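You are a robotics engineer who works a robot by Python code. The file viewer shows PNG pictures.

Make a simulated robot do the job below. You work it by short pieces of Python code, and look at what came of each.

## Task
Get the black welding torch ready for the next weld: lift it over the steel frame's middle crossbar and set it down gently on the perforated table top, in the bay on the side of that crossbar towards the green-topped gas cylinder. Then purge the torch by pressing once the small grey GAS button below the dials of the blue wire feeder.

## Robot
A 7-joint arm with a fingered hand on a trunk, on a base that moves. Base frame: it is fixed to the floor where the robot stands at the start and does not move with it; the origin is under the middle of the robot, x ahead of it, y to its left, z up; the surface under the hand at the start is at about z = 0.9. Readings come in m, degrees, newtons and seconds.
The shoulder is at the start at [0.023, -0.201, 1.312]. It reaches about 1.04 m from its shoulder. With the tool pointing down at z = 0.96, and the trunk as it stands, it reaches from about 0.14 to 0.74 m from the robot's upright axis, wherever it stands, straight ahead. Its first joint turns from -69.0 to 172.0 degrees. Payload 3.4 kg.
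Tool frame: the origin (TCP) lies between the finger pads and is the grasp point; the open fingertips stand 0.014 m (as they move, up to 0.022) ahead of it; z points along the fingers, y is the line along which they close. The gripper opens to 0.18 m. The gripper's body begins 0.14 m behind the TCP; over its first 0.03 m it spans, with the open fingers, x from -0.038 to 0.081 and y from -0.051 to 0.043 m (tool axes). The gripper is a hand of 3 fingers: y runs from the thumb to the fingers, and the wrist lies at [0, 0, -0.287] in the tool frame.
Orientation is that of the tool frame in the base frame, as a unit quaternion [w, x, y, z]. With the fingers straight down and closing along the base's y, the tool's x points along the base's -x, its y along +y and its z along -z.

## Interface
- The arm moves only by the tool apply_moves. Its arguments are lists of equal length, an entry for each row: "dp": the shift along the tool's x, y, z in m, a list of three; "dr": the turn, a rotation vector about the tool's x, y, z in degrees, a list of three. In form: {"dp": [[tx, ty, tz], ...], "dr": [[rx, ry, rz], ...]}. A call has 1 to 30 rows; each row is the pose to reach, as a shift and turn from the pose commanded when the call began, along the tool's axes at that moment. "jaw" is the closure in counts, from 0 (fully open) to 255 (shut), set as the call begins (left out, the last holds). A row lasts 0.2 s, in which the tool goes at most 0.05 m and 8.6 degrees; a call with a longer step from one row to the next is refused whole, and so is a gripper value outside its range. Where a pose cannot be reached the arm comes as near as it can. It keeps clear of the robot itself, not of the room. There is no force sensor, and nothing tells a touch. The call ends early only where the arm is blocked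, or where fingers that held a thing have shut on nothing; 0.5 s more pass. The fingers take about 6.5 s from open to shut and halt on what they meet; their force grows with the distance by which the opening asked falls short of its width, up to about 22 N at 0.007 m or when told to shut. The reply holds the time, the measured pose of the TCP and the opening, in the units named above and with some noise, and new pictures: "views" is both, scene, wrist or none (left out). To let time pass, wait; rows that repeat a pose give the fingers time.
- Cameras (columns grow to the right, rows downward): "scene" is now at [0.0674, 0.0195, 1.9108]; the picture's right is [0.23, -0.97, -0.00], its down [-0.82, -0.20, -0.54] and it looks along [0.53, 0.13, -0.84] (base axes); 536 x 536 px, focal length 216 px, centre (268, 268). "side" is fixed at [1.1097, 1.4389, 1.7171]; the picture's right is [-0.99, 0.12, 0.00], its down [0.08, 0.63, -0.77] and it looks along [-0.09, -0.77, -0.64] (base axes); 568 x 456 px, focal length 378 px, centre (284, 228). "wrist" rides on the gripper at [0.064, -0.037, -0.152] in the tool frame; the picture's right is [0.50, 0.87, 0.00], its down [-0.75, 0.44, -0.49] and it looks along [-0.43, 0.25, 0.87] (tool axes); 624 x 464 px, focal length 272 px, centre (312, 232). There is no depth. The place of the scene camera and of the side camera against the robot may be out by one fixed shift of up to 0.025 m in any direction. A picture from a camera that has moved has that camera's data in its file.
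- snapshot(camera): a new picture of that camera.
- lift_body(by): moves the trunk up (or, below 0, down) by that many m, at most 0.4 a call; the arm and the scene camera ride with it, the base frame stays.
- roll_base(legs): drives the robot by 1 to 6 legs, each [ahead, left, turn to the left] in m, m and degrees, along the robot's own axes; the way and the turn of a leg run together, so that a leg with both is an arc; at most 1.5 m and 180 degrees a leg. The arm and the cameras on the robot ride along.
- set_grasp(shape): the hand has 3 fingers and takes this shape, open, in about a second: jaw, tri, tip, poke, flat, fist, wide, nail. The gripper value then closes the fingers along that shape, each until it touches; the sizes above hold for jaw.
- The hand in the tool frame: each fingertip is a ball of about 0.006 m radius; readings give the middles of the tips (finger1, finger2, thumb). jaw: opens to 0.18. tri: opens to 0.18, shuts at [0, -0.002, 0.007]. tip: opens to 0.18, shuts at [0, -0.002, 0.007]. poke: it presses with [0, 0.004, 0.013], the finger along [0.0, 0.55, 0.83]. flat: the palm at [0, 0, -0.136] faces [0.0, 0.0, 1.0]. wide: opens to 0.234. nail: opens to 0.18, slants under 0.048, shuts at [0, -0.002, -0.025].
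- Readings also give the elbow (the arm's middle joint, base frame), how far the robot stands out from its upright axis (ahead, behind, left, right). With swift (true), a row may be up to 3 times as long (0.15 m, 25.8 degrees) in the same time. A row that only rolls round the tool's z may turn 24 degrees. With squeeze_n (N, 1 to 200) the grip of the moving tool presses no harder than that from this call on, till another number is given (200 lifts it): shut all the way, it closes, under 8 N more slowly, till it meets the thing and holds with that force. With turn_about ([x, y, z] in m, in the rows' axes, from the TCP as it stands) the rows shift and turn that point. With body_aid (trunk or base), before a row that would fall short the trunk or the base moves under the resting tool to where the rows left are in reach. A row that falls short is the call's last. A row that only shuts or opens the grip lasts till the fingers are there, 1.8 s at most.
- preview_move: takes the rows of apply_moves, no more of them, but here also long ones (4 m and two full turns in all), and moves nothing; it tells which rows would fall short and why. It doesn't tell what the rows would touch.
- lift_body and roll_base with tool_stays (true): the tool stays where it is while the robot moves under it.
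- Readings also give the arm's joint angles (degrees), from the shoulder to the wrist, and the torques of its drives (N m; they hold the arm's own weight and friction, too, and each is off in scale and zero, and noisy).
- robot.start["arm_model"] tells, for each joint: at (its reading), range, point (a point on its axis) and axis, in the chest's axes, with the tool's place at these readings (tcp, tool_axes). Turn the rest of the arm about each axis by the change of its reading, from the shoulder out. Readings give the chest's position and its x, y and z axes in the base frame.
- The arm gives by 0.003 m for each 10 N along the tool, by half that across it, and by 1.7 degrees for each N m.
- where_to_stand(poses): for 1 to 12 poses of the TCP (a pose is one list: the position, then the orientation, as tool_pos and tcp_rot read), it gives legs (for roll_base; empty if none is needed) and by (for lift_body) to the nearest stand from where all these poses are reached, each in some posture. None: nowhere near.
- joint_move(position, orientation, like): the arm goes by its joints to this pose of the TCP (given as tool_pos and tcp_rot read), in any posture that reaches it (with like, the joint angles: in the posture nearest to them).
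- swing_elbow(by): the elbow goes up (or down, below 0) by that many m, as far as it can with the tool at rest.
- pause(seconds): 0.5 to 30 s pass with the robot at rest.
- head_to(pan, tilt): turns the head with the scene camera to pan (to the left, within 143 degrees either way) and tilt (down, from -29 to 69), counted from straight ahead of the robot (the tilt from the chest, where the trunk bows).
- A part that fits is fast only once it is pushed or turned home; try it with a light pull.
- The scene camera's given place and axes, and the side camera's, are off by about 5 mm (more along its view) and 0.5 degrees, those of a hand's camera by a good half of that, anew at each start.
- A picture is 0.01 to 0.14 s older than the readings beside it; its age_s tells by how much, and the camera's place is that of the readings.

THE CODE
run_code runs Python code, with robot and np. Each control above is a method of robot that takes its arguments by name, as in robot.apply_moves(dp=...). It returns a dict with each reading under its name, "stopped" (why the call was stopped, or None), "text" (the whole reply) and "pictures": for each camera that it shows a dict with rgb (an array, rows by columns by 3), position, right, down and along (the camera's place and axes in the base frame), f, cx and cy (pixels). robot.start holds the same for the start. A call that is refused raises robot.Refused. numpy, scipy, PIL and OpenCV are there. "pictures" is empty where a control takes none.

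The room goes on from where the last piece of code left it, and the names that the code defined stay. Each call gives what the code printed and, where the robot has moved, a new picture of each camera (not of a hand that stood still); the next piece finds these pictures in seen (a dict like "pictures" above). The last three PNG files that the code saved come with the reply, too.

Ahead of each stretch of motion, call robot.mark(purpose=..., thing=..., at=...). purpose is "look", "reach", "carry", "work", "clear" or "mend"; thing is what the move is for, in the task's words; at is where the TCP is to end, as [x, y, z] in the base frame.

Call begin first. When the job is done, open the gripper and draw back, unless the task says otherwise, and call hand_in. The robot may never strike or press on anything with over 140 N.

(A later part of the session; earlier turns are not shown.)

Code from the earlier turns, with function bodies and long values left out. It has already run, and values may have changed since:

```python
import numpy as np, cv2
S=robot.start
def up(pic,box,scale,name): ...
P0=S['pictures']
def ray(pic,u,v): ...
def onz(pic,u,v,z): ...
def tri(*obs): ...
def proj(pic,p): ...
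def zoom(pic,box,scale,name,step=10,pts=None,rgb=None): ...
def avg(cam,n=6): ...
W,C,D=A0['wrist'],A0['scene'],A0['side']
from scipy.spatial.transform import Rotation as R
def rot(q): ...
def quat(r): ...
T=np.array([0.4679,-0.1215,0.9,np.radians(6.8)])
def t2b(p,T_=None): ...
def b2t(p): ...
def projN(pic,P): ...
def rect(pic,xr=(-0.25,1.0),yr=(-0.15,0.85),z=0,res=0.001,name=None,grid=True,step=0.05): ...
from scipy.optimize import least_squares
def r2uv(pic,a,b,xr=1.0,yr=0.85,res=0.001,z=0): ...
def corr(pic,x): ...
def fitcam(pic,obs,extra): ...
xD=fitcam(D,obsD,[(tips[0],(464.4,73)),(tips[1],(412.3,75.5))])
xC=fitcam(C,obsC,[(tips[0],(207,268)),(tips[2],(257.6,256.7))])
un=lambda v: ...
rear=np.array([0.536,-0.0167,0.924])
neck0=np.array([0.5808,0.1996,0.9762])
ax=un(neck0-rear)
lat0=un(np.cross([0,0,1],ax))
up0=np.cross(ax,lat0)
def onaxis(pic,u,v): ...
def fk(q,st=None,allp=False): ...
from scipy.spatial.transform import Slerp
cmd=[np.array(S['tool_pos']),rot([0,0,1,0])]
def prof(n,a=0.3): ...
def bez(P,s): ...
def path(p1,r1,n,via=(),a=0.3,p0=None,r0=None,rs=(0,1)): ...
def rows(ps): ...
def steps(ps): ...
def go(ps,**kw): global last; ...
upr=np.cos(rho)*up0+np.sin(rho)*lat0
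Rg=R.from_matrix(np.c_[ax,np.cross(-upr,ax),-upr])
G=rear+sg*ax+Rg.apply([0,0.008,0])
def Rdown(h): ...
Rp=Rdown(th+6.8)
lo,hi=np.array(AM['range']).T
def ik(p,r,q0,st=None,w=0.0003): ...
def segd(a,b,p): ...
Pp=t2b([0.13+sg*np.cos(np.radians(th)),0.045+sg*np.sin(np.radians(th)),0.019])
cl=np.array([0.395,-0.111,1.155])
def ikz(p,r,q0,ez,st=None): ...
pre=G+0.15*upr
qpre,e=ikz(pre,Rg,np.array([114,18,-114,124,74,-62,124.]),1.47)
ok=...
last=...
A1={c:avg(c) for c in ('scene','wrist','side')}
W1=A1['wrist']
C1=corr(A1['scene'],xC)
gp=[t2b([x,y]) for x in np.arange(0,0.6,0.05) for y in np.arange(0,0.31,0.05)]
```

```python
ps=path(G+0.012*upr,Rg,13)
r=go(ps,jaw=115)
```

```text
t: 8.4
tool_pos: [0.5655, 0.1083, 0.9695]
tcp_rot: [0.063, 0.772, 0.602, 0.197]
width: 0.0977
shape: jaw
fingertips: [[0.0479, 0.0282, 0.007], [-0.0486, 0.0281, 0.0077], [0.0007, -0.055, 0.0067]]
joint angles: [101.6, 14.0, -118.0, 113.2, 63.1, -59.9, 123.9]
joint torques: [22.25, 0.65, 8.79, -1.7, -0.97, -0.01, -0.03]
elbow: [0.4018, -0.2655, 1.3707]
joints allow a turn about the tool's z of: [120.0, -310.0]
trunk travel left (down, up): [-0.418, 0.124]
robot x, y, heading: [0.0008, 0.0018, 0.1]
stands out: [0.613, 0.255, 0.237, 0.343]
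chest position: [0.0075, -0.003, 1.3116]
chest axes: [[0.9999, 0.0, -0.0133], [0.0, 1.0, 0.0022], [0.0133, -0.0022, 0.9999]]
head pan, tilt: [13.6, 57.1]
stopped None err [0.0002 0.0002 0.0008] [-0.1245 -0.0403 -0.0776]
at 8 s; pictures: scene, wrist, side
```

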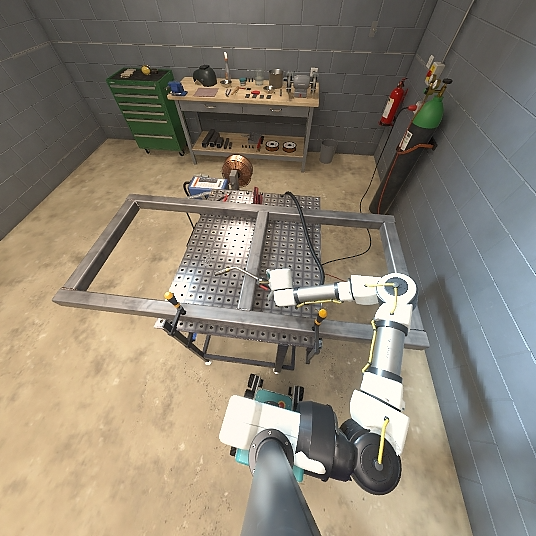

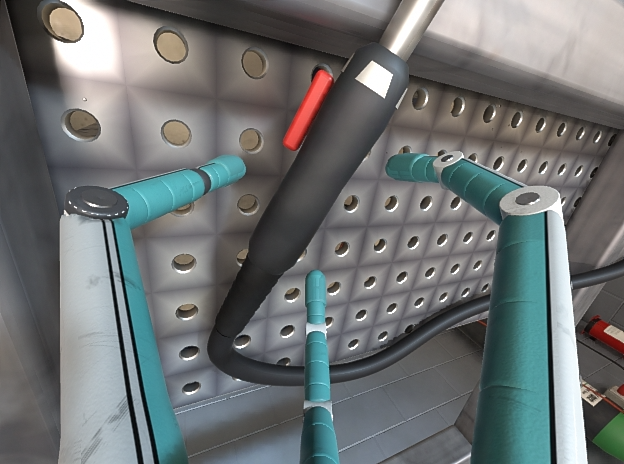

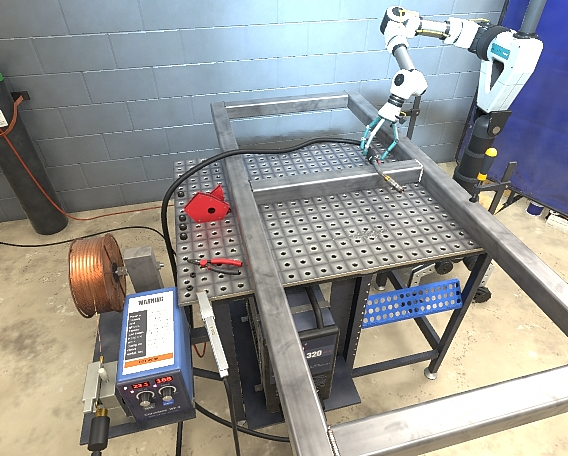

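```python
W2=avg('wrist')
def sil(pic,s,rad,re=None,a=None):
    re=rear if re is None else re; a=ax if a is None else a
    c=re+s*a;v=c-pic['position'];v=v-(v@a)*a;L=np.linalg.norm(v);v/=L;n=np.cross(a,v);k=rad/L
    return [c+rad*(sg_*np.sqrt(1-k*k)*n-k*v) for sg_ in(1,-1)]
def tipsb(r): return [np.array(r['tool_pos'])+rot(r['tcp_rot']).apply(t) for t in r['fingertips']]
zoom(W2,(190,20,470,350),3.6,'a.png',step=20,pts=sum([sil(W2,s,0.019) for s in np.arange(0.09,0.22,0.015)],[])+sil(W2,0,0.011)+tipsb(last)+gp)
```

```text
at 8 s; pictures: a.png
```

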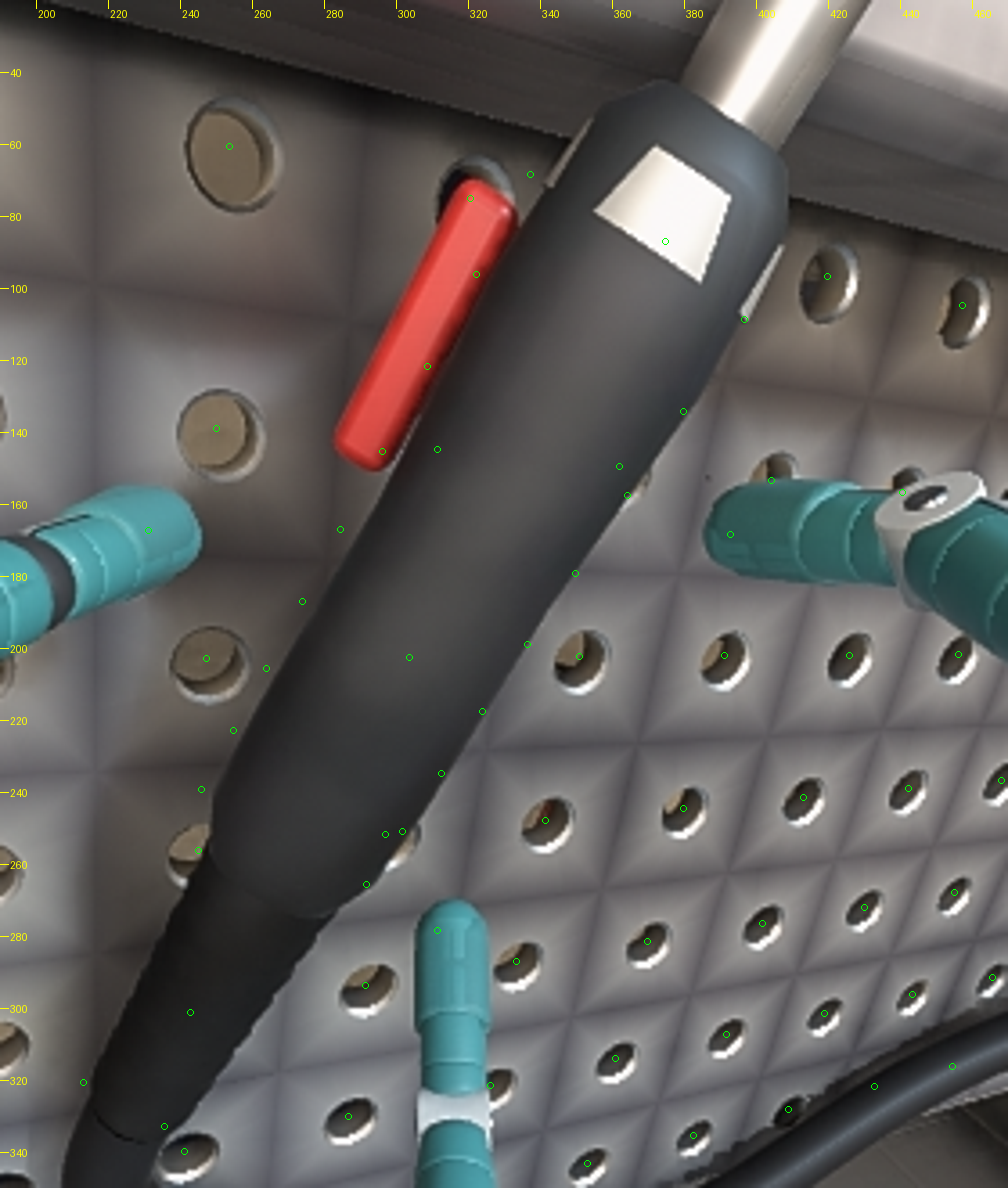

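```python
G2=G-0.0015*upr+0.001*ax+Rg.apply([0,0.0005,0])
ps=path(G2,Rg,4)+[(G2,Rg)]*8
r=go(ps,jaw=255)
```

```text
t: 11.4
tool_pos: [0.5715, 0.111, 0.9563]
tcp_rot: [0.065, 0.772, 0.601, 0.197]
width: 0.0363
shape: jaw
fingertips: [[0.0153, 0.0115, 0.0089], [-0.017, 0.0118, 0.0084], [-0.0002, -0.0323, 0.0081]]
joint angles: [100.8, 13.1, -119.1, 111.4, 62.3, -58.6, 123.9]
joint torques: [22.07, 0.05, 8.96, 0.26, -0.47, 0.26, -0.08]
elbow: [0.4016, -0.2614, 1.3633]
joints allow a turn about the tool's z of: [120.0, -310.0]
trunk travel left (down, up): [-0.418, 0.124]
robot x, y, heading: [0.0008, 0.0018, 0.1]
stands out: [0.605, 0.255, 0.237, 0.337]
chest position: [0.008, -0.0027, 1.3114]
chest axes: [[0.9999, 0.0, -0.0138], [0.0, 1.0, 0.0022], [0.0138, -0.0022, 0.9999]]
head pan, tilt: [13.6, 57.1]
stopped None err [ 0.0004  0.0002 -0.0004] [-0.2787 -0.1854 -0.2112]
at 12 s; pictures: scene, wrist, side
```

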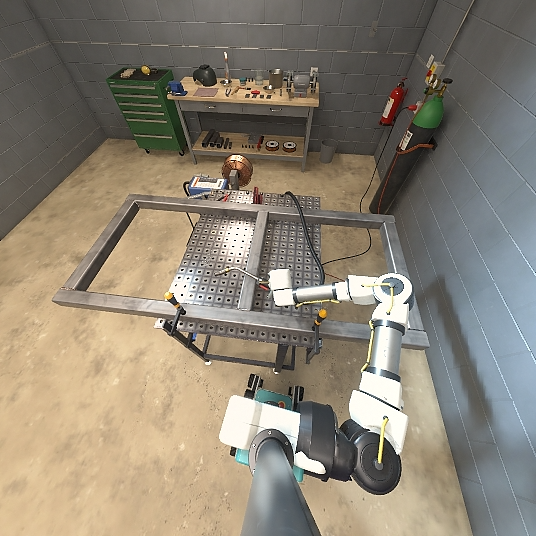

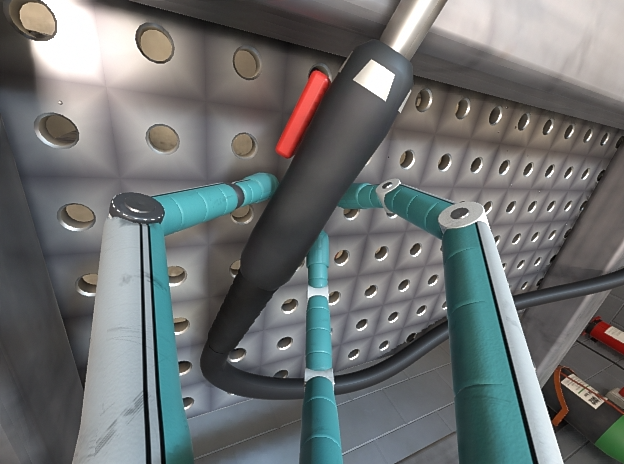

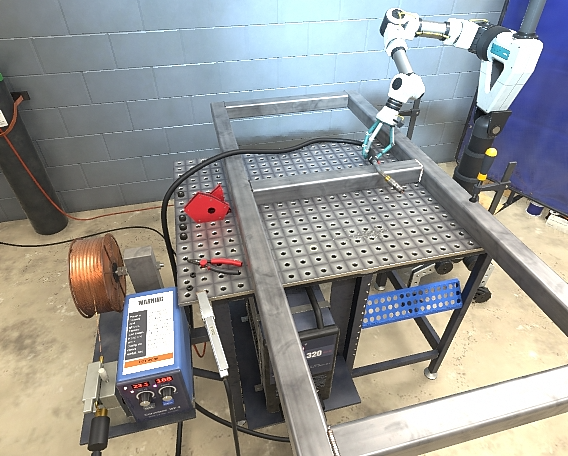

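```python
Wg=avg('wrist');rg=last
robot.mark(purpose='carry',thing='black welding torch',at=Pp.tolist())
Rl=Slerp([0,1],R.concatenate([Rg,Rp]))(0.15)
L=G2+np.array([0.015,-0.01,0.065])
ps=path(L,Rl,8,via=[G2+[0,0,0.045]],rs=(0.2,1))
r=go(ps)
```

```text
t: 13.8
tool_pos: [0.586, 0.1018, 1.0225]
tcp_rot: [0.053, 0.814, 0.553, 0.17]
width: 0.0028
shape: jaw
fingertips: [[0.0009, -0.0026, 0.0059], [-0.0028, 0.0059, 0.009], [-0.0002, -0.0135, 0.0089]]
joint angles: [106.3, 13.8, -113.1, 108.7, 76.9, -63.1, 121.0]
joint torques: [22.87, 1.46, 8.87, -2.11, -0.98, -0.06, -0.02]
elbow: [0.3891, -0.2639, 1.4004]
joints allow a turn about the tool's z of: [50.0, -290.0]
trunk travel left (down, up): [-0.418, 0.124]
robot x, y, heading: [0.0008, 0.0018, 0.1]
stands out: [0.611, 0.255, 0.237, 0.336]
chest position: [0.0075, -0.004, 1.312]
chest axes: [[0.9999, 0.0, -0.0133], [0.0, 1.0, 0.0021], [0.0133, -0.0021, 0.9999]]
head pan, tilt: [13.6, 57.1]
stopped None err [-0.0001  0.001   0.0008] [ 0.0425 -0.0429 -0.0159]
at 14 s; pictures: scene, wrist, side
```

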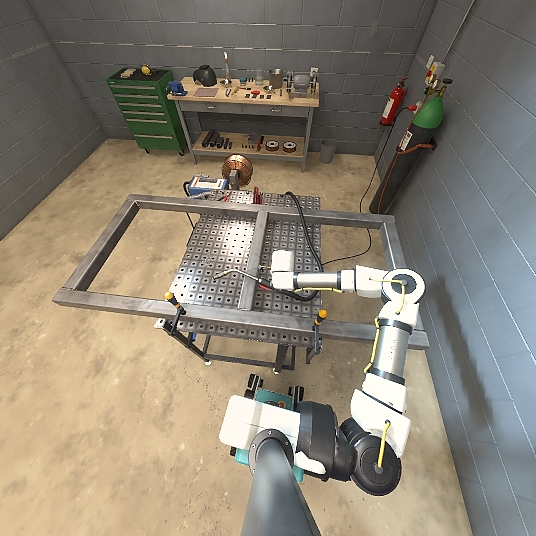

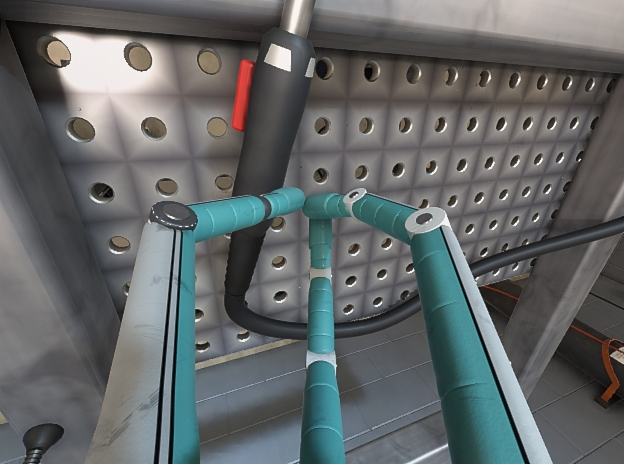

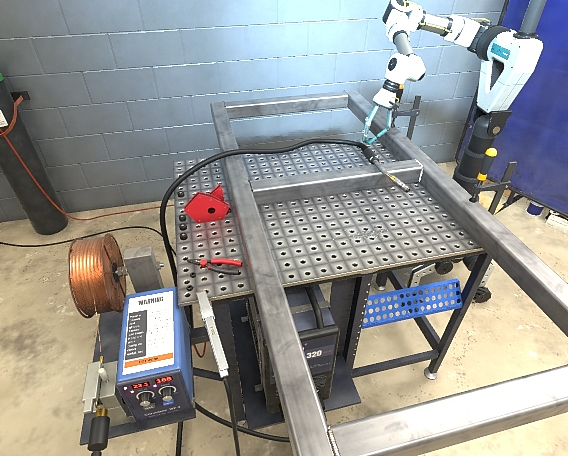

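```python
A3={c:avg(c) for c in ('scene','wrist','side')}
W3=A3['wrist'];C3=corr(A3['scene'],xC);D3=corr(A3['side'],xD)
zoom(Wg,(190,20,470,350),3.6,'a.png',step=20,pts=sum([sil(Wg,s,0.019) for s in np.arange(0.09,0.22,0.015)],[])+sil(Wg,0,0.011)+tipsb(rg)+gp)
zoom(W3,(150,0,430,340),3.6,'b.png',step=20,pts=sum([sil(W3,s,0.019) for s in np.arange(0.09,0.22,0.015)],[])+sil(W3,0,0.011)+tipsb(last)+gp)
zoom(D3,(320,70,440,210),8,'c.png')
print(robot.snapshot(camera='side')['text'])
```

```text
taken
at 14 s; pictures: a.png, b.png, c.png
```

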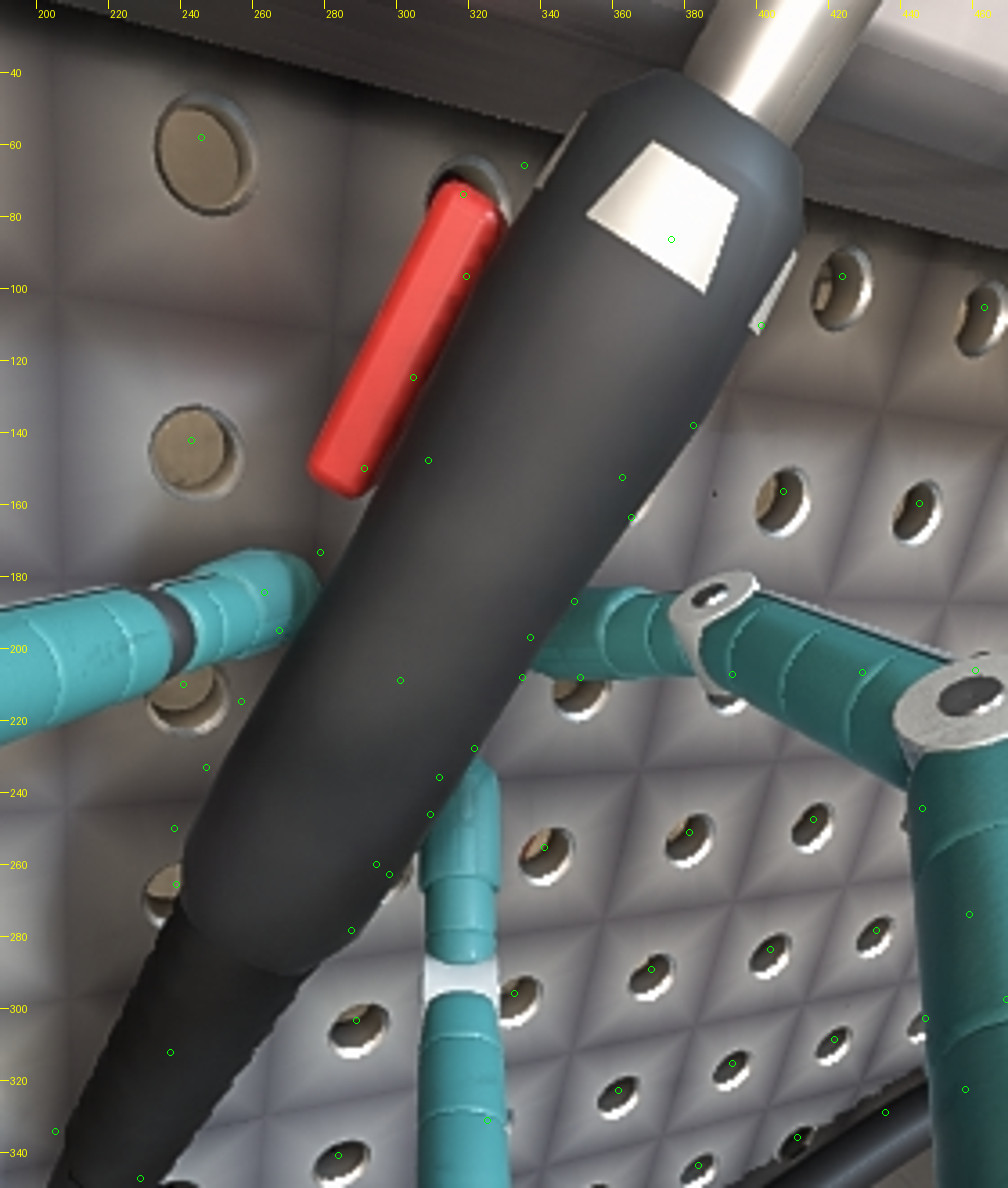

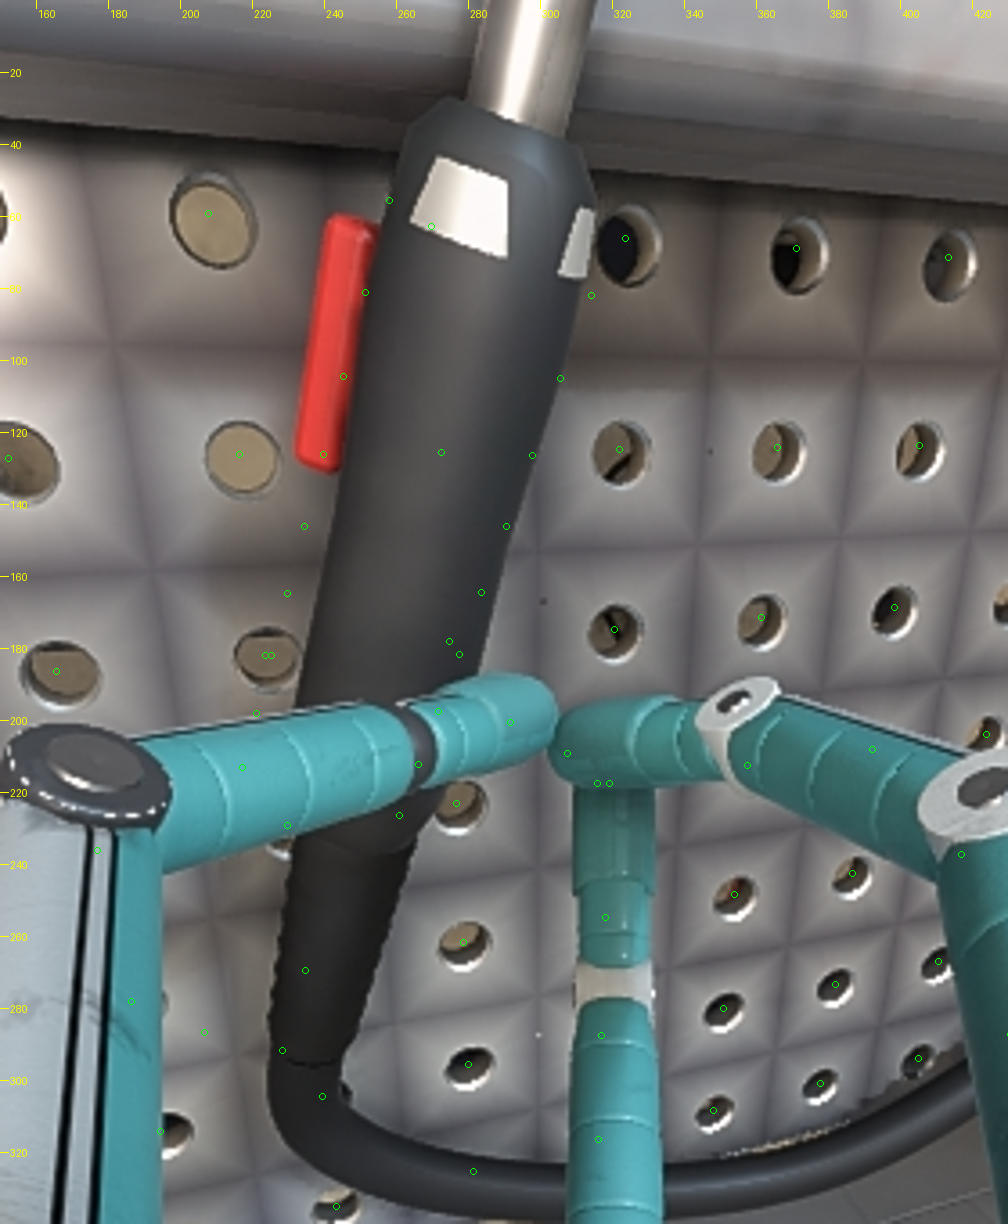

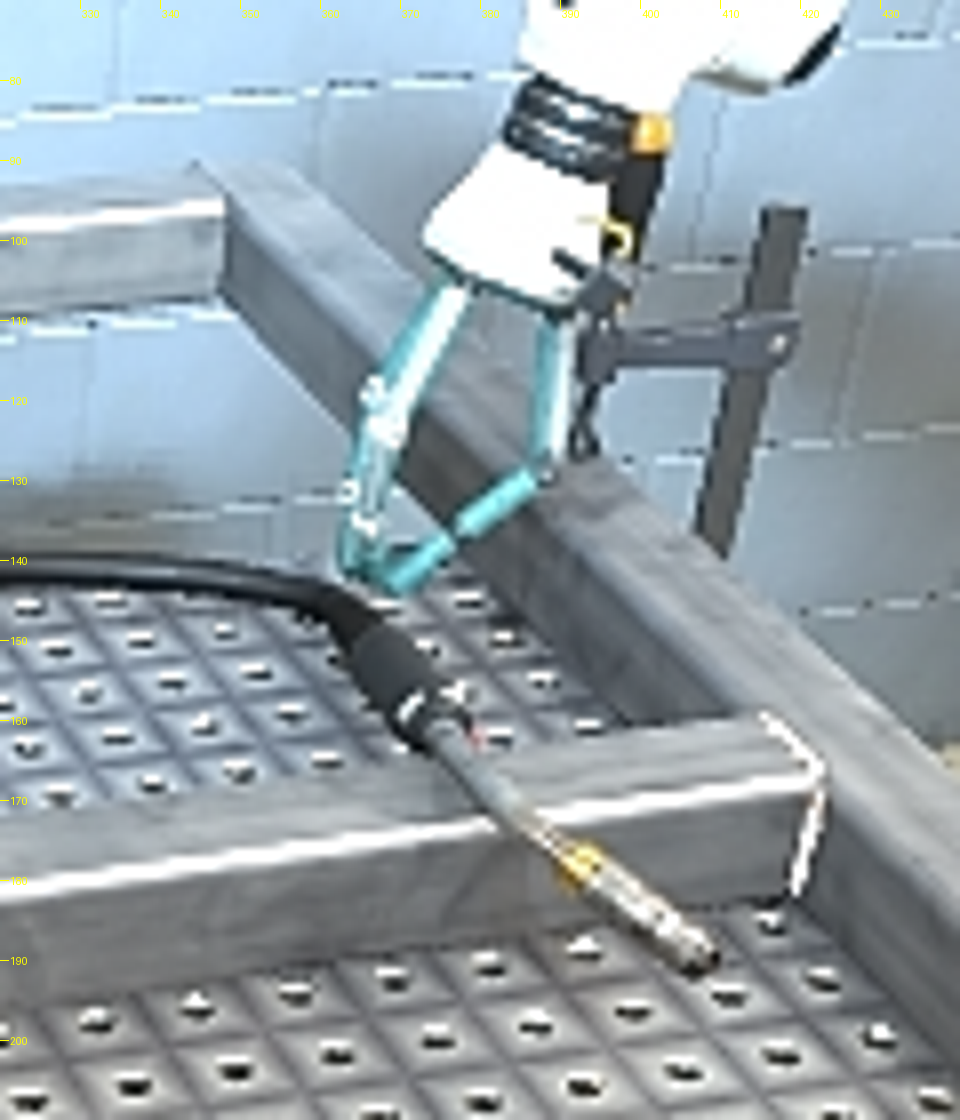

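```python
def zz(l,x0,y0,s): return [(x0+a/s,y0+b/s) for a,b in l]
H={}
H[1]=(W1,zz([(103,107),(320,156),(507,193),(135,710),(157,1123),(306,1102),(589,842),(938,285),(1150,331),(1121,713),(889,926),(753,577)],150,20,4))
H[2]=(W2,zz([(233,154),(220,434),(209,664),(581,659),(547,824),(849,659),(830,280),(394,989),(775,937),(601,1165),(908,1015)],190,20,3.6))
H[3]=(W3,zz([(214,221),(629,246),(949,264),(242,460),(621,454),(919,450),(59,676),(615,633),(893,612),(752,743),(465,945),(713,1112),(927,875)],150,0,3.6))
H[0]=(W,zz([(272,78),(444,157),(217,264),(772,317),(927,392),(1077,462),(782,706),(854,903),(1044,1132)],220,60,7)+zz([(470,110),(274,218),(243,715),(693,892)],70,0,6)+zz([(923,177),(1024,147),(614,141),(212,82)],130,270,4.5))
ct=np.array([0.064,-0.037,-0.152])
R0=rot(S['tcp_rot']);cam_axes=np.array([R0.inv().apply(P0['wrist'][k]) for k in('right','down','along')]);ct=R0.inv().apply(P0['wrist']['position']-np.array(S['tool_pos']))
print(ct,cam_axes)
Wt=dict(position=ct,right=cam_axes[0],down=cam_axes[1],along=cam_axes[2],f=271.7,cx=312.,cy=232.)
def corrW(pic,x):
    M=np.array([pic[k] for k in('right','down','along')]).T
    return corr(pic,np.r_[M@x[:3],M@x[3:6]])
obsH=[]
for k,(pic,uv) in H.items():
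    ij=np.array([np.round(b2t(onz(pic,u,v,0.9))[:2]/0.05)*0.05 for u,v in uv]);obsH.append((pic,ij,np.array(uv)))
ft=np.array([[0.0479,0.0282,0.007],[-0.0486,0.0281,0.0077],[0.0007,-0.055,0.0067],[-0.0821,0.0482,0.0068]]);fuv=np.array([(396.5,168),(315.4,278.3),(235,167),(315.4,316.5)])
def f(x,show=False):
    rs=[]
    for pic,ij,uv in obsH:
        e=projN(corrW(pic,x),t2b(ij,x[6:10]))-uv;rs.append(e.ravel()/0.7)
        if show: print(e.mean(0),e.std(0))
    e=projN(corrW(Wt,x),ft)-fuv
    if show: print(e)
    return np.r_[np.concatenate(rs),e.ravel()/1.0,x[:3]/0.003,x[3:6]/0.005]
s=least_squares(f,np.r_[np.zeros(6),T]);f(s.x,True);print(s.x,T)
xW=s.x[:6];Tnew=s.x[6:]
zoom(C3,(200,240,330,330),9,'c.png')
```

```text
[ 0.0636 -0.0369 -0.1528] [[ 0.4986  0.8669 -0.0009]
 [-0.7541  0.4332 -0.4936]
 [-0.4274  0.2468  0.8697]]
[ 0.4057 -0.3276] [0.55   0.2562]
[-1.1341 -0.4301] [2.4677 1.669 ]
[0.5791 0.4415] [2.5426 2.4343]
[-0.0453  0.247 ] [0.2193 0.242 ]
[[ 0.5587 -0.3449]
 [-0.0864 -0.7743]
 [ 1.3187 -0.034 ]
 [ 0.4751 -0.6115]]
[-0.0032 -0.0002 -0.0001  0.0019  0.0051  0.0016  0.4666 -0.1222  0.8999
  0.1177] [ 0.4679 -0.1215  0.9     0.1187]
at 14 s; pictures: c.png
```

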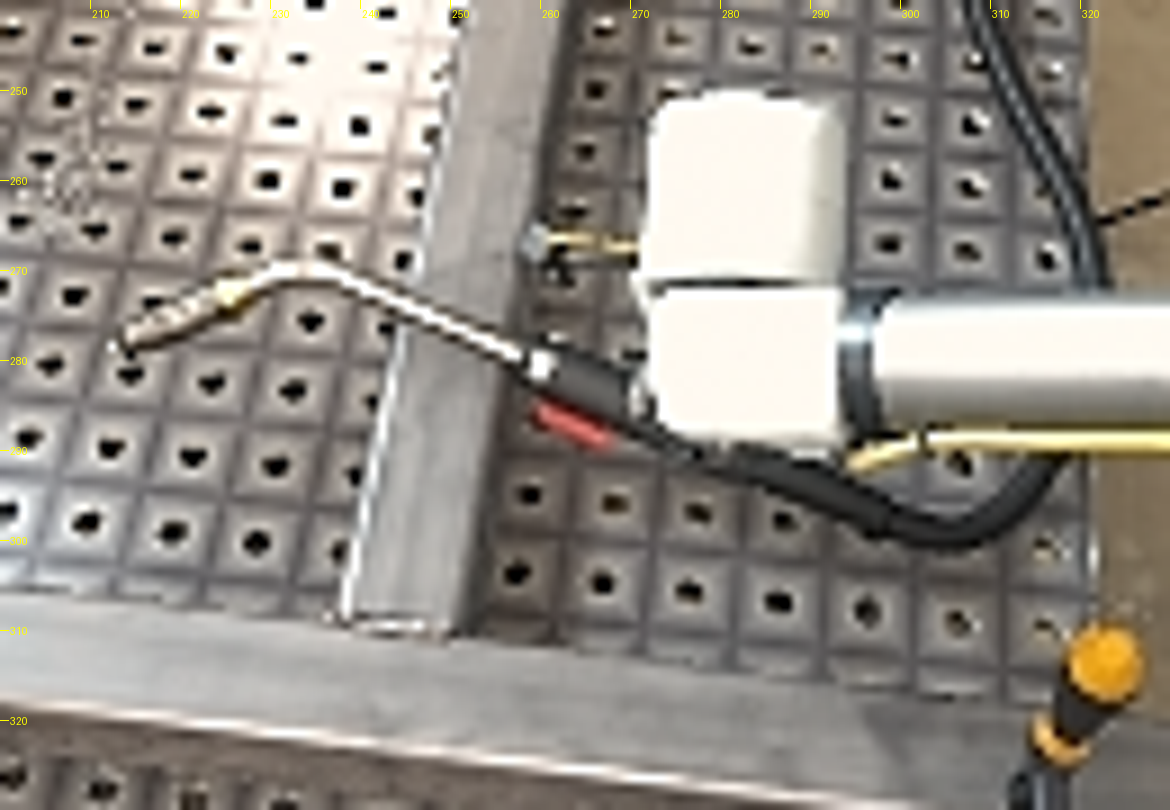

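```python
s=least_squares(f,np.r_[np.zeros(6),T],loss='soft_l1');print(s.x)
for pic,ij,uv in obsH[1:3]:
    print(np.c_[ij,projN(corrW(pic,s.x),t2b(ij,s.x[6:]))-uv].round(2))
```

```text
[-0.0027 -0.0004  0.0009  0.0016  0.004   0.0002  0.4673 -0.1225  0.8988
  0.1186]
[[ 0.1   0.3   0.08 -0.15]
 [ 0.1   0.25 -0.05  0.1 ]
 [ 0.1   0.2  -0.06  0.06]
 [ 0.2   0.2  -0.12  0.73]
 [ 0.2   0.15 -0.16  0.15]
 [ 0.3   0.2  -0.06  0.21]
 [ 0.25  0.3  -0.71  0.77]
 [ 0.15  0.1  -7.61  0.26]
 [ 0.3   0.1  -3.67 -2.83]
 [ 0.25 -0.   -3.89  0.57]
 [ 0.4   0.05  0.87 -4.79]]
[[ 0.1   0.3  -0.73 -0.37]
 [ 0.2   0.3  -0.36 -0.25]
 [ 0.3   0.3  -0.09  0.19]
 [ 0.1   0.25 -0.05  0.15]
 [ 0.2   0.25 -0.02  0.34]
 [ 0.3   0.25  0.12  0.3 ]
 [ 0.05  0.2  -0.08  0.3 ]
 [ 0.2   0.2   0.04  0.27]
 [ 0.3   0.2   0.32  0.11]
 [ 0.25  0.15 -1.26  7.44]
 [ 0.15  0.1  -0.31  0.62]
 [ 0.25 -0.    0.2   0.5 ]
 [ 0.35  0.1   9.28 -4.65]]
at 14 s; pictures: none, as the robot has not moved
```

```python
o2=[]
for pic,ij,uv in obsH:
    m=np.linalg.norm(projN(corrW(pic,s.x),t2b(ij,s.x[6:]))-uv,axis=1)<2;o2.append((pic,ij[m],uv[m]))
obsH=o2
s=least_squares(f,s.x);f(s.x,True);print(s.x);xW=s.x[:6];T=s.x[6:].copy()
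W3c=corrW(W3,xW)
# handle radius from the first pose, by silhouettes
def lined(pic,u,v,re,a):
    o,d=ray(pic,u,v);n=un(np.cross(a,d));s_=np.linalg.solve(np.c_[a,-d,n],o-re);return s_[0],s_[2]
sil0=[(corrW(W,xW),zz([(960,768),(880,858),(870,685),(790,775)],70,0,6)),(corrW(W1,xW),zz([(612,397),(735,465),(520,570),(640,632),(672,292),(792,368)],150,20,4)),(corrW(W2,xW),zz([(403,462),(605,528),(262,705),(452,765),(478,305),(692,415)],190,20,3.6))]
def g(x):
    re=rear+x[0]*lat0+x[1]*up0;a=un(neck0+x[2]*lat0+x[3]*up0-re)
    return np.r_[[abs(lined(p,u,v,re,a)[1])-x[4] for p,uv in sil0 for u,v in uv],x[:4]*0.1]
s2=least_squares(g,[0,0,0,0,0.018]);print('first pose',s2.x,s2.fun.round(4))
for n,o in {'tip':((C3,212.8,278.6),(D3,408.8,190.8)),'brass':((C3,225.6,272.5),(D3,392.2,177.8)),'neck0':((W3c,294,33),(C3,258,279.6),(D3,374.5,161)),'rear':((W3c,235,292.5),(C3,297,298),(D3,362,146.5))}.items():
    p,e=tri(*o);print(n,p,e,b2t(p));globals()[n+'3']=p
ax3=un(neck03-rear3);lat3=un(np.cross([0,0,1],ax3));up3=np.cross(ax3,lat3)
print(np.linalg.norm(neck03-rear3),ax3)
for n,p in(('tip',tip3),('brass',brass3)):
    d=p-rear3;print(n,np.array([d@ax3,d@lat3,d@up3]),np.degrees(np.arctan2(-d@up3,d@lat3)))
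zoom(W3c,(150,0,430,340),3.6,'b.png',step=20,pts=sum([sil(W3c,s_,0.018,rear3,ax3) for s_ in np.arange(0.09,0.22,0.015)],[])+sil(W3c,0,0.011,rear3,ax3)+tipsb(last))
```

```text
[ 0.3503 -0.3678] [0.5218 0.2144]
[-0.2563  0.2407] [0.2364 0.3274]
[-0.1664  0.177 ] [0.282  0.2775]
[-0.0126  0.0859] [0.2135 0.244 ]
[[ 0.6624 -0.2475]
 [-0.5729 -0.2007]
 [ 0.3128 -0.1693]
 [-0.0149  0.1006]]
[-0.0027 -0.0005  0.001   0.0017  0.0041 -0.      0.4673 -0.1226  0.8986
  0.1188]
first pose [ 0.0024  0.0026  0.0001 -0.0007  0.0182] [ 0.0011  0.0004  0.0005  0.0007  0.0004 -0.0006  0.0007  0.0004 -0.0006
 -0.0006 -0.0015 -0.0009 -0.0005 -0.      0.      0.0006  0.0002  0.0003
  0.     -0.0001]
tip [0.5262 0.4233 0.9832] [0.0013, 0.0013] [0.1232 0.535  0.0845]
brass [0.5672 0.3652 1.0019] [0.003, 0.003] [0.1571 0.4725 0.1033]
neck0 [0.5774 0.2012 0.9782] [0.0011, 0.0009, 0.002] [0.1477 0.3085 0.0796]
rear [ 0.5534 -0.014   0.9279] [0.0045, 0.0078, 0.0073] [0.0984 0.0975 0.0293]
0.22237264662876338 [0.1078 0.9681 0.2262]
tip [ 0.4329  0.0754 -0.0438] 30.13007004817139
brass [ 0.3854  0.0283 -0.0135] 25.53169544633073
at 14 s; pictures: b.png
```

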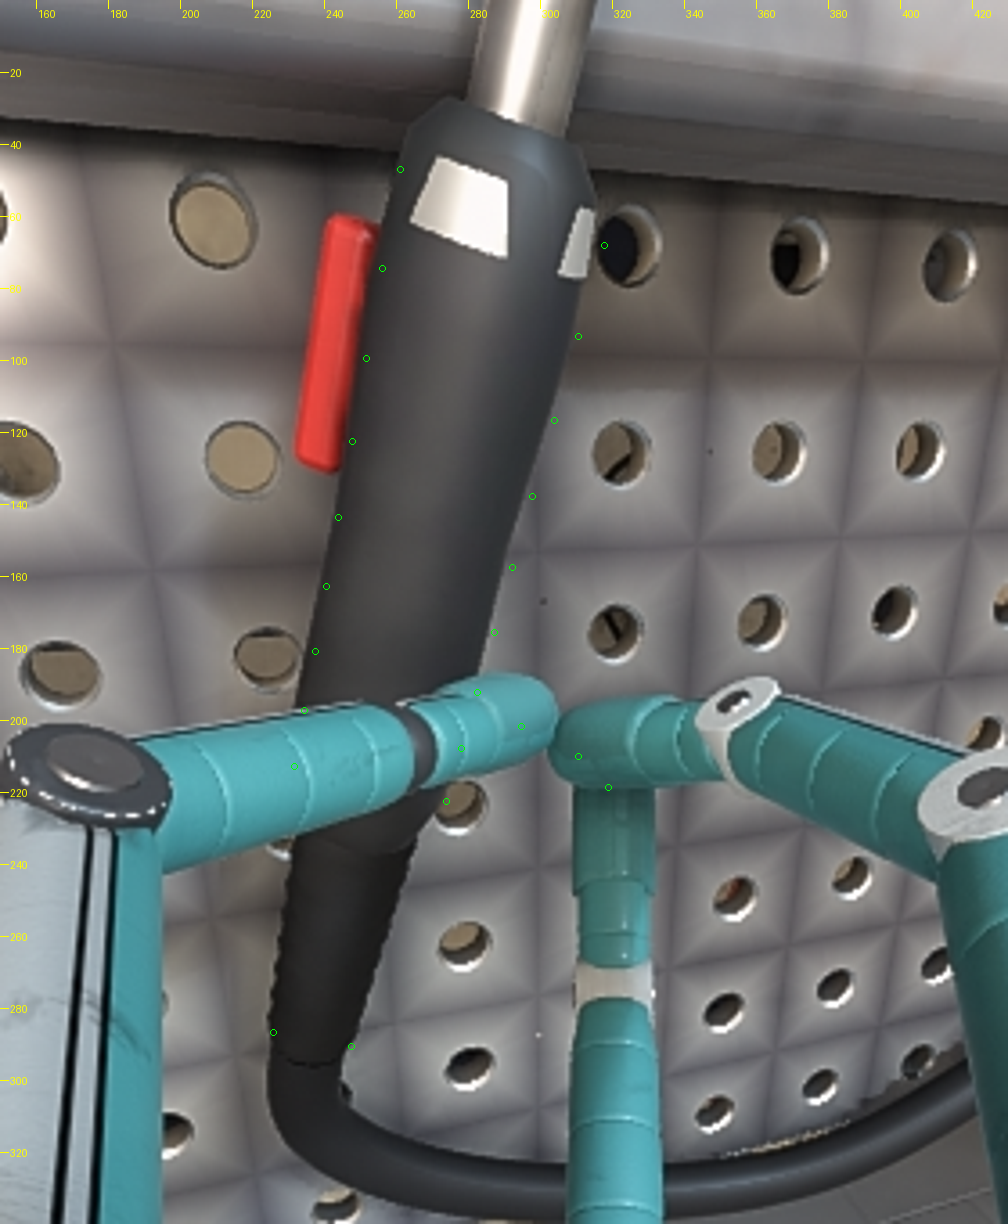

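```python
rear3=rear3+0.0015*lat3-0.001*up3;neck03=neck03+0.0008*lat3;ax3=un(neck03-rear3);lat3=un(np.cross([0,0,1],ax3));up3=np.cross(ax3,lat3)
print('trigger rear',lined(W3c,238,131,rear3,ax3),'front',lined(W3c,247,59,rear3,ax3))
rho=np.radians(15);upr=np.cos(rho)*up3+np.sin(rho)*lat3
Rg=R.from_matrix(np.c_[ax3,np.cross(-upr,ax3),-upr])
sg=0.139
Hc=rear3+sg*ax3
G=Hc+Rg.apply([0,0.001,0.012])
pre=Hc+Rg.apply([0,0.005,-0.045])
print(G,pre,cmd[0])
robot.mark(purpose='mend',thing='black welding torch',at=G.tolist())
r=go(path(pre,Rg,17),jaw=90)
W4=corrW(avg('wrist'),xW)
zoom(W4,(170,0,450,340),3.6,'b.png',step=20,pts=sum([sil(W4,s_,0.018,rear3,ax3) for s_ in np.arange(0.09,0.22,0.015)],[])+sil(W4,0,0.011,rear3,ax3)+tipsb(last))
```

```text
trigger rear (np.float64(0.15766206711142225), np.float64(0.022452917039457284)) front (np.float64(0.20153243648033567), np.float64(0.024067590920503704))
[0.5717 0.1229 0.948 ] [0.5594 0.1113 1.0025] [0.5861 0.1008 1.0217]
t: 18.7
tool_pos: [0.5589, 0.1113, 1.0045]
tcp_rot: [0.021, 0.745, 0.644, 0.173]
width: 0.1172
shape: jaw
fingertips: [[0.0564, 0.0318, 0.007], [-0.0564, 0.0325, 0.0082], [-0.0007, -0.0641, 0.0073]]
joint angles: [104.7, 16.2, -114.1, 112.5, 75.0, -57.5, 110.3]
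joint torques: [22.59, 0.77, 9.09, -1.71, -0.95, 0.07, -0.11]
elbow: [0.3899, -0.28, 1.3962]
joints allow a turn about the tool's z of: [70.0, -280.0]
trunk travel left (down, up): [-0.418, 0.124]
robot x, y, heading: [0.0008, 0.0018, 0.1]
stands out: [0.608, 0.255, 0.237, 0.354]
chest position: [0.0074, -0.0043, 1.3122]
chest axes: [[0.9999, 0.0, -0.0132], [0.0, 1.0, 0.0023], [0.0132, -0.0023, 0.9999]]
head pan, tilt: [13.6, 57.1]
stopped None err [-0.0005  0.      0.002 ] [-0.0072 -0.1331 -0.032 ]
at 19 s; pictures: scene, wrist, side, b.png
```

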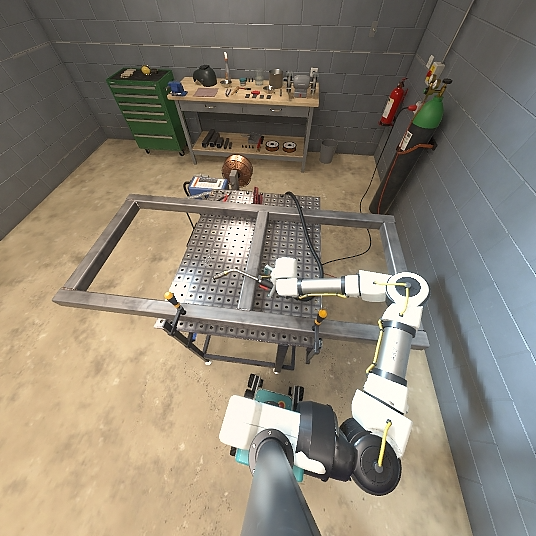

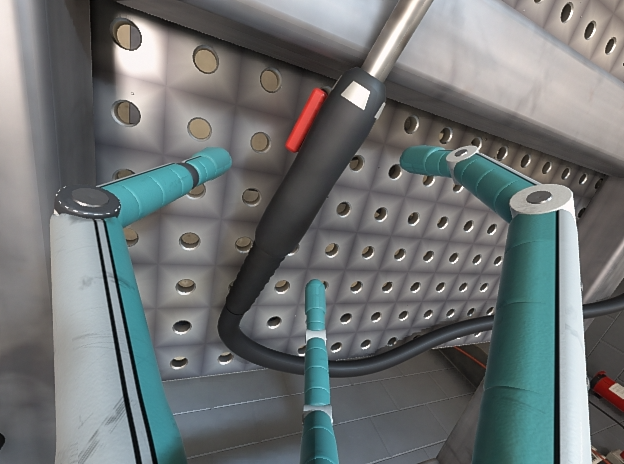

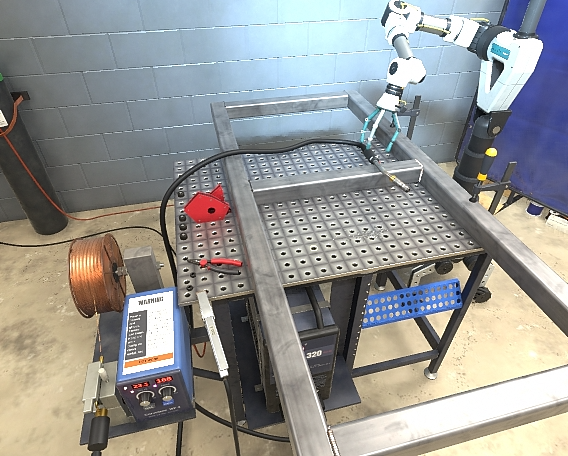

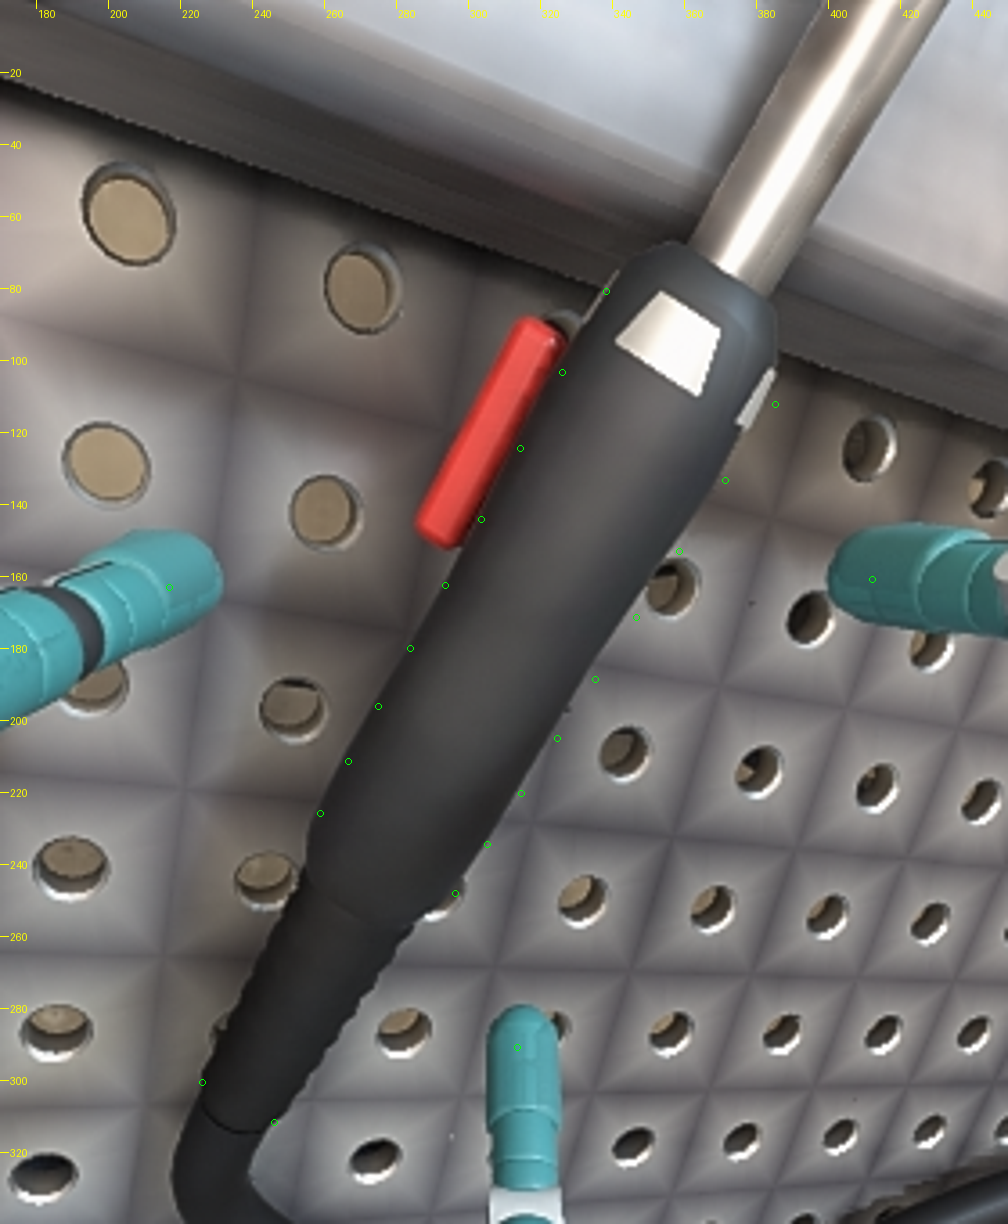

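```python
G=Hc+Rg.apply([0,0.0,0.013])
r=go(path(G,Rg,7,via=[Hc+Rg.apply([0,0.005,0.0])]))
r=go([(G,Rg)]*18,jaw=255)
Wg=corrW(avg('wrist'),xW);rg=last
zoom(Wg,(190,20,470,350),3.6,'a.png',step=20,pts=sum([sil(Wg,s_,0.018,rear3,ax3) for s_ in np.arange(0.09,0.22,0.015)],[])+tipsb(last))
```

```text
t: 20.6
tool_pos: [0.5706, 0.1221, 0.9467]
tcp_rot: [0.021, 0.745, 0.645, 0.172]
width: 0.1172
shape: jaw
fingertips: [[0.0564, 0.0318, 0.007], [-0.0564, 0.0325, 0.0082], [-0.0007, -0.0641, 0.0073]]
joint angles: [99.2, 13.1, -117.2, 107.3, 69.9, -54.6, 111.1]
joint torques: [23.05, 1.27, 8.96, -1.17, -0.92, 0.08, -0.03]
elbow: [0.401, -0.2585, 1.3561]
joints allow a turn about the tool's z of: [130.0, -290.0]
trunk travel left (down, up): [-0.418, 0.124]
robot x, y, heading: [0.0008, 0.0018, 0.1]
stands out: [0.619, 0.255, 0.237, 0.334]
chest position: [0.0071, -0.0021, 1.3118]
chest axes: [[0.9999, 0.0, -0.0132], [0.0, 1.0, 0.0022], [0.0132, -0.0022, 0.9999]]
head pan, tilt: [13.6, 57.1]
stopped None err [-0.0004 -0.0011 -0.0001] [-0.1007 -0.0454  0.051 ]
t: 29.8
tool_pos: [0.5715, 0.124, 0.9455]
tcp_rot: [0.02, 0.744, 0.645, 0.172]
width: 0.0214
shape: jaw
fingertips: [[-0.0002, 0.0049, 0.0053], [-0.0066, 0.0077, 0.0027], [0.0, -0.0176, 0.0062]]
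joint angles: [99.2, 13.1, -117.2, 107.3, 69.9, -54.6, 110.9]
joint torques: [28.21, 1.76, 12.7, -1.64, -1.61, 0.17, 0.03]
elbow: [0.4014, -0.2578, 1.3569]
joints allow a turn about the tool's z of: [130.0, -290.0]
trunk travel left (down, up): [-0.418, 0.124]
robot x, y, heading: [0.0008, 0.0018, 0.1]
stands out: [0.597, 0.255, 0.237, 0.333]
chest position: [0.0095, -0.0031, 1.3119]
chest axes: [[0.9999, 0.0, -0.0143], [0.0, 1.0, 0.0019], [0.0143, -0.0019, 0.9999]]
head pan, tilt: [13.6, 57.1]
stopped None err [ 0.0005  0.0008 -0.0013] [-0.0177  0.0086  0.1446]
at 30 s; pictures: scene, wrist, side, a.png
```

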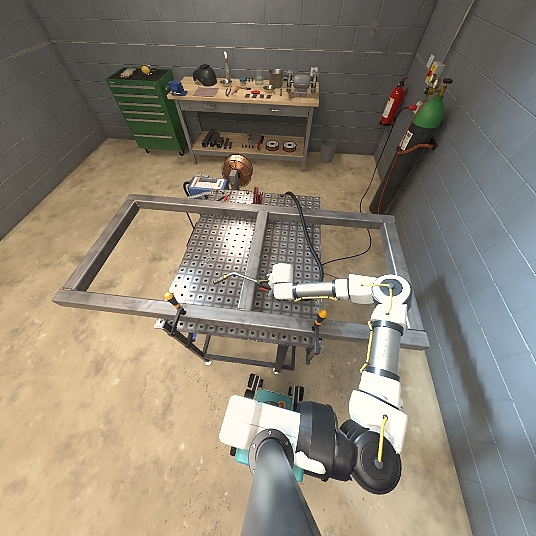

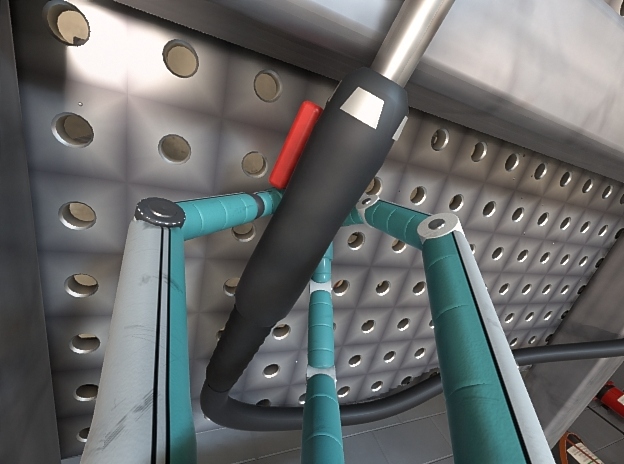

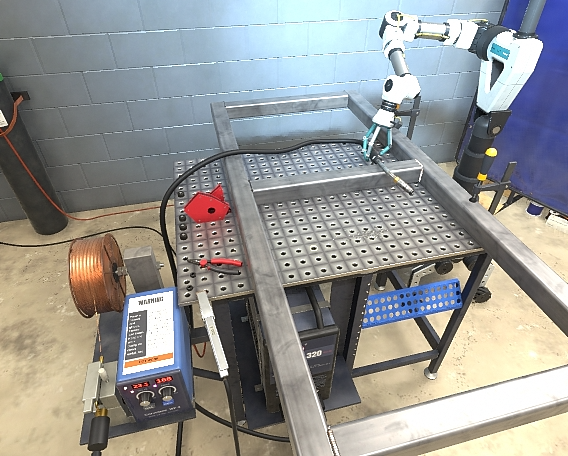

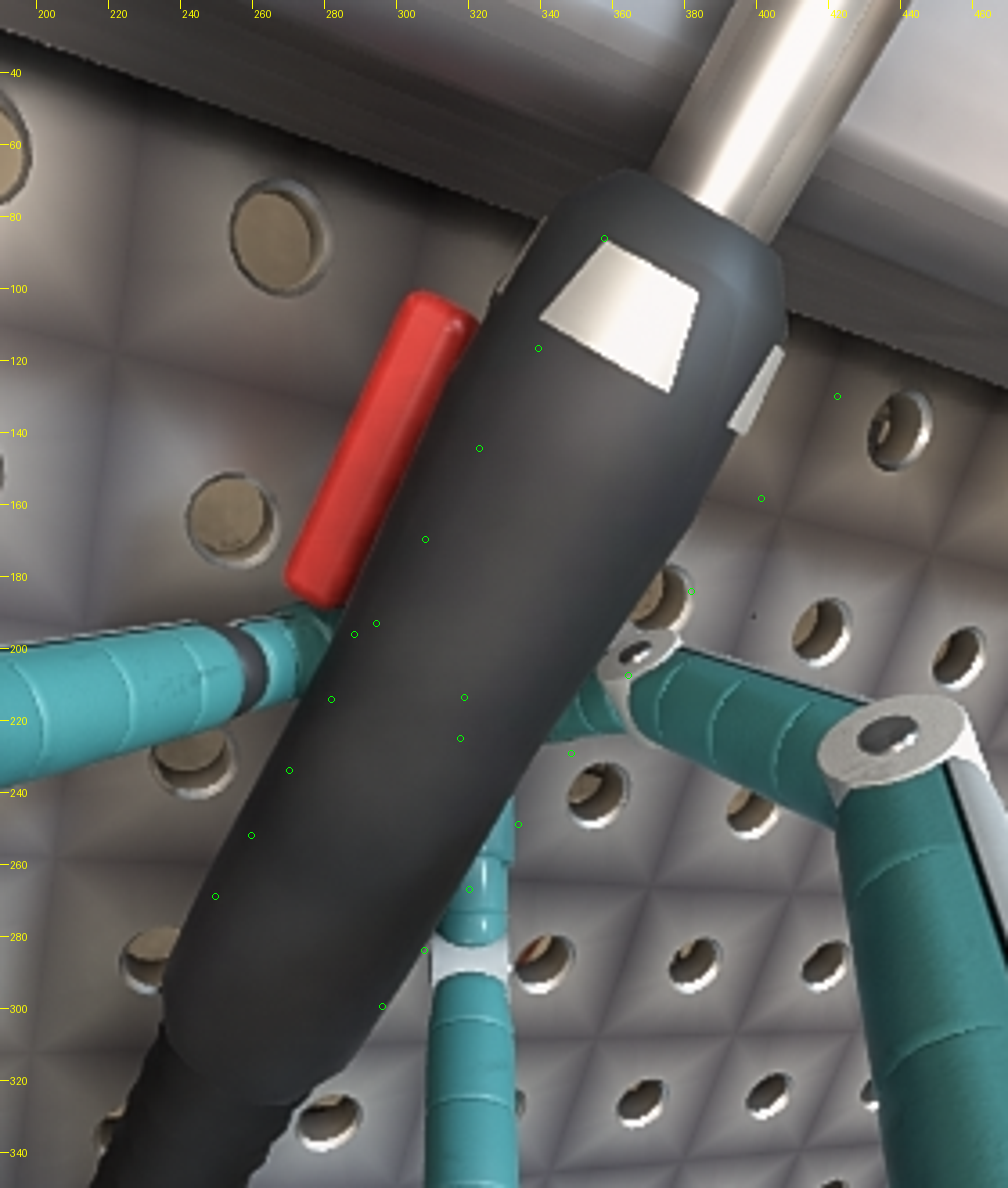

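```python
def jac(st):
    q=np.array(st['joint angles']);p0,r0=fk(q,st);J=np.zeros((6,7))
    for i in range(7):
        d=q.copy();d[i]+=0.1;p,r_=fk(d,st);J[:,i]=np.r_[p-p0,(r_*r0.inv()).as_rotvec()]/np.radians(0.1)
    return J
J=jac(last);dt=np.array(last['joint torques'])-np.array([22.9,1.0,9.0,-1.3,-0.93,0.07,-0.06])
w=1/np.array([0.5,0.5,0.3,0.3,0.06,0.06,0.06])
print('force only',np.linalg.lstsq(-J[:3].T*w[:,None],dt*w,rcond=None)[0])
print('wrench',np.linalg.lstsq(-J.T*w[:,None],dt*w,rcond=None)[0])
C5=corr(avg('scene'),xC);D5=corr(avg('side'),xD)
zoom(C5,(200,240,330,330),9,'a.png',pts=[tip3,brass3,neck03,rear3]);zoom(D5,(320,110,440,210),10,'b.png',pts=[tip3,brass3,neck03,rear3])
zoom(Wg,(160,250,480,464),3.6,'c.png',step=20,pts=sil(Wg,0,0.011,rear3,ax3))
```

```text
force only [  2.3505   1.6349 -10.1166]
wrench [  1.1114   1.5646 -10.6002   0.0011  -0.4114   0.0101]
at 30 s; pictures: a.png, b.png, c.png
```

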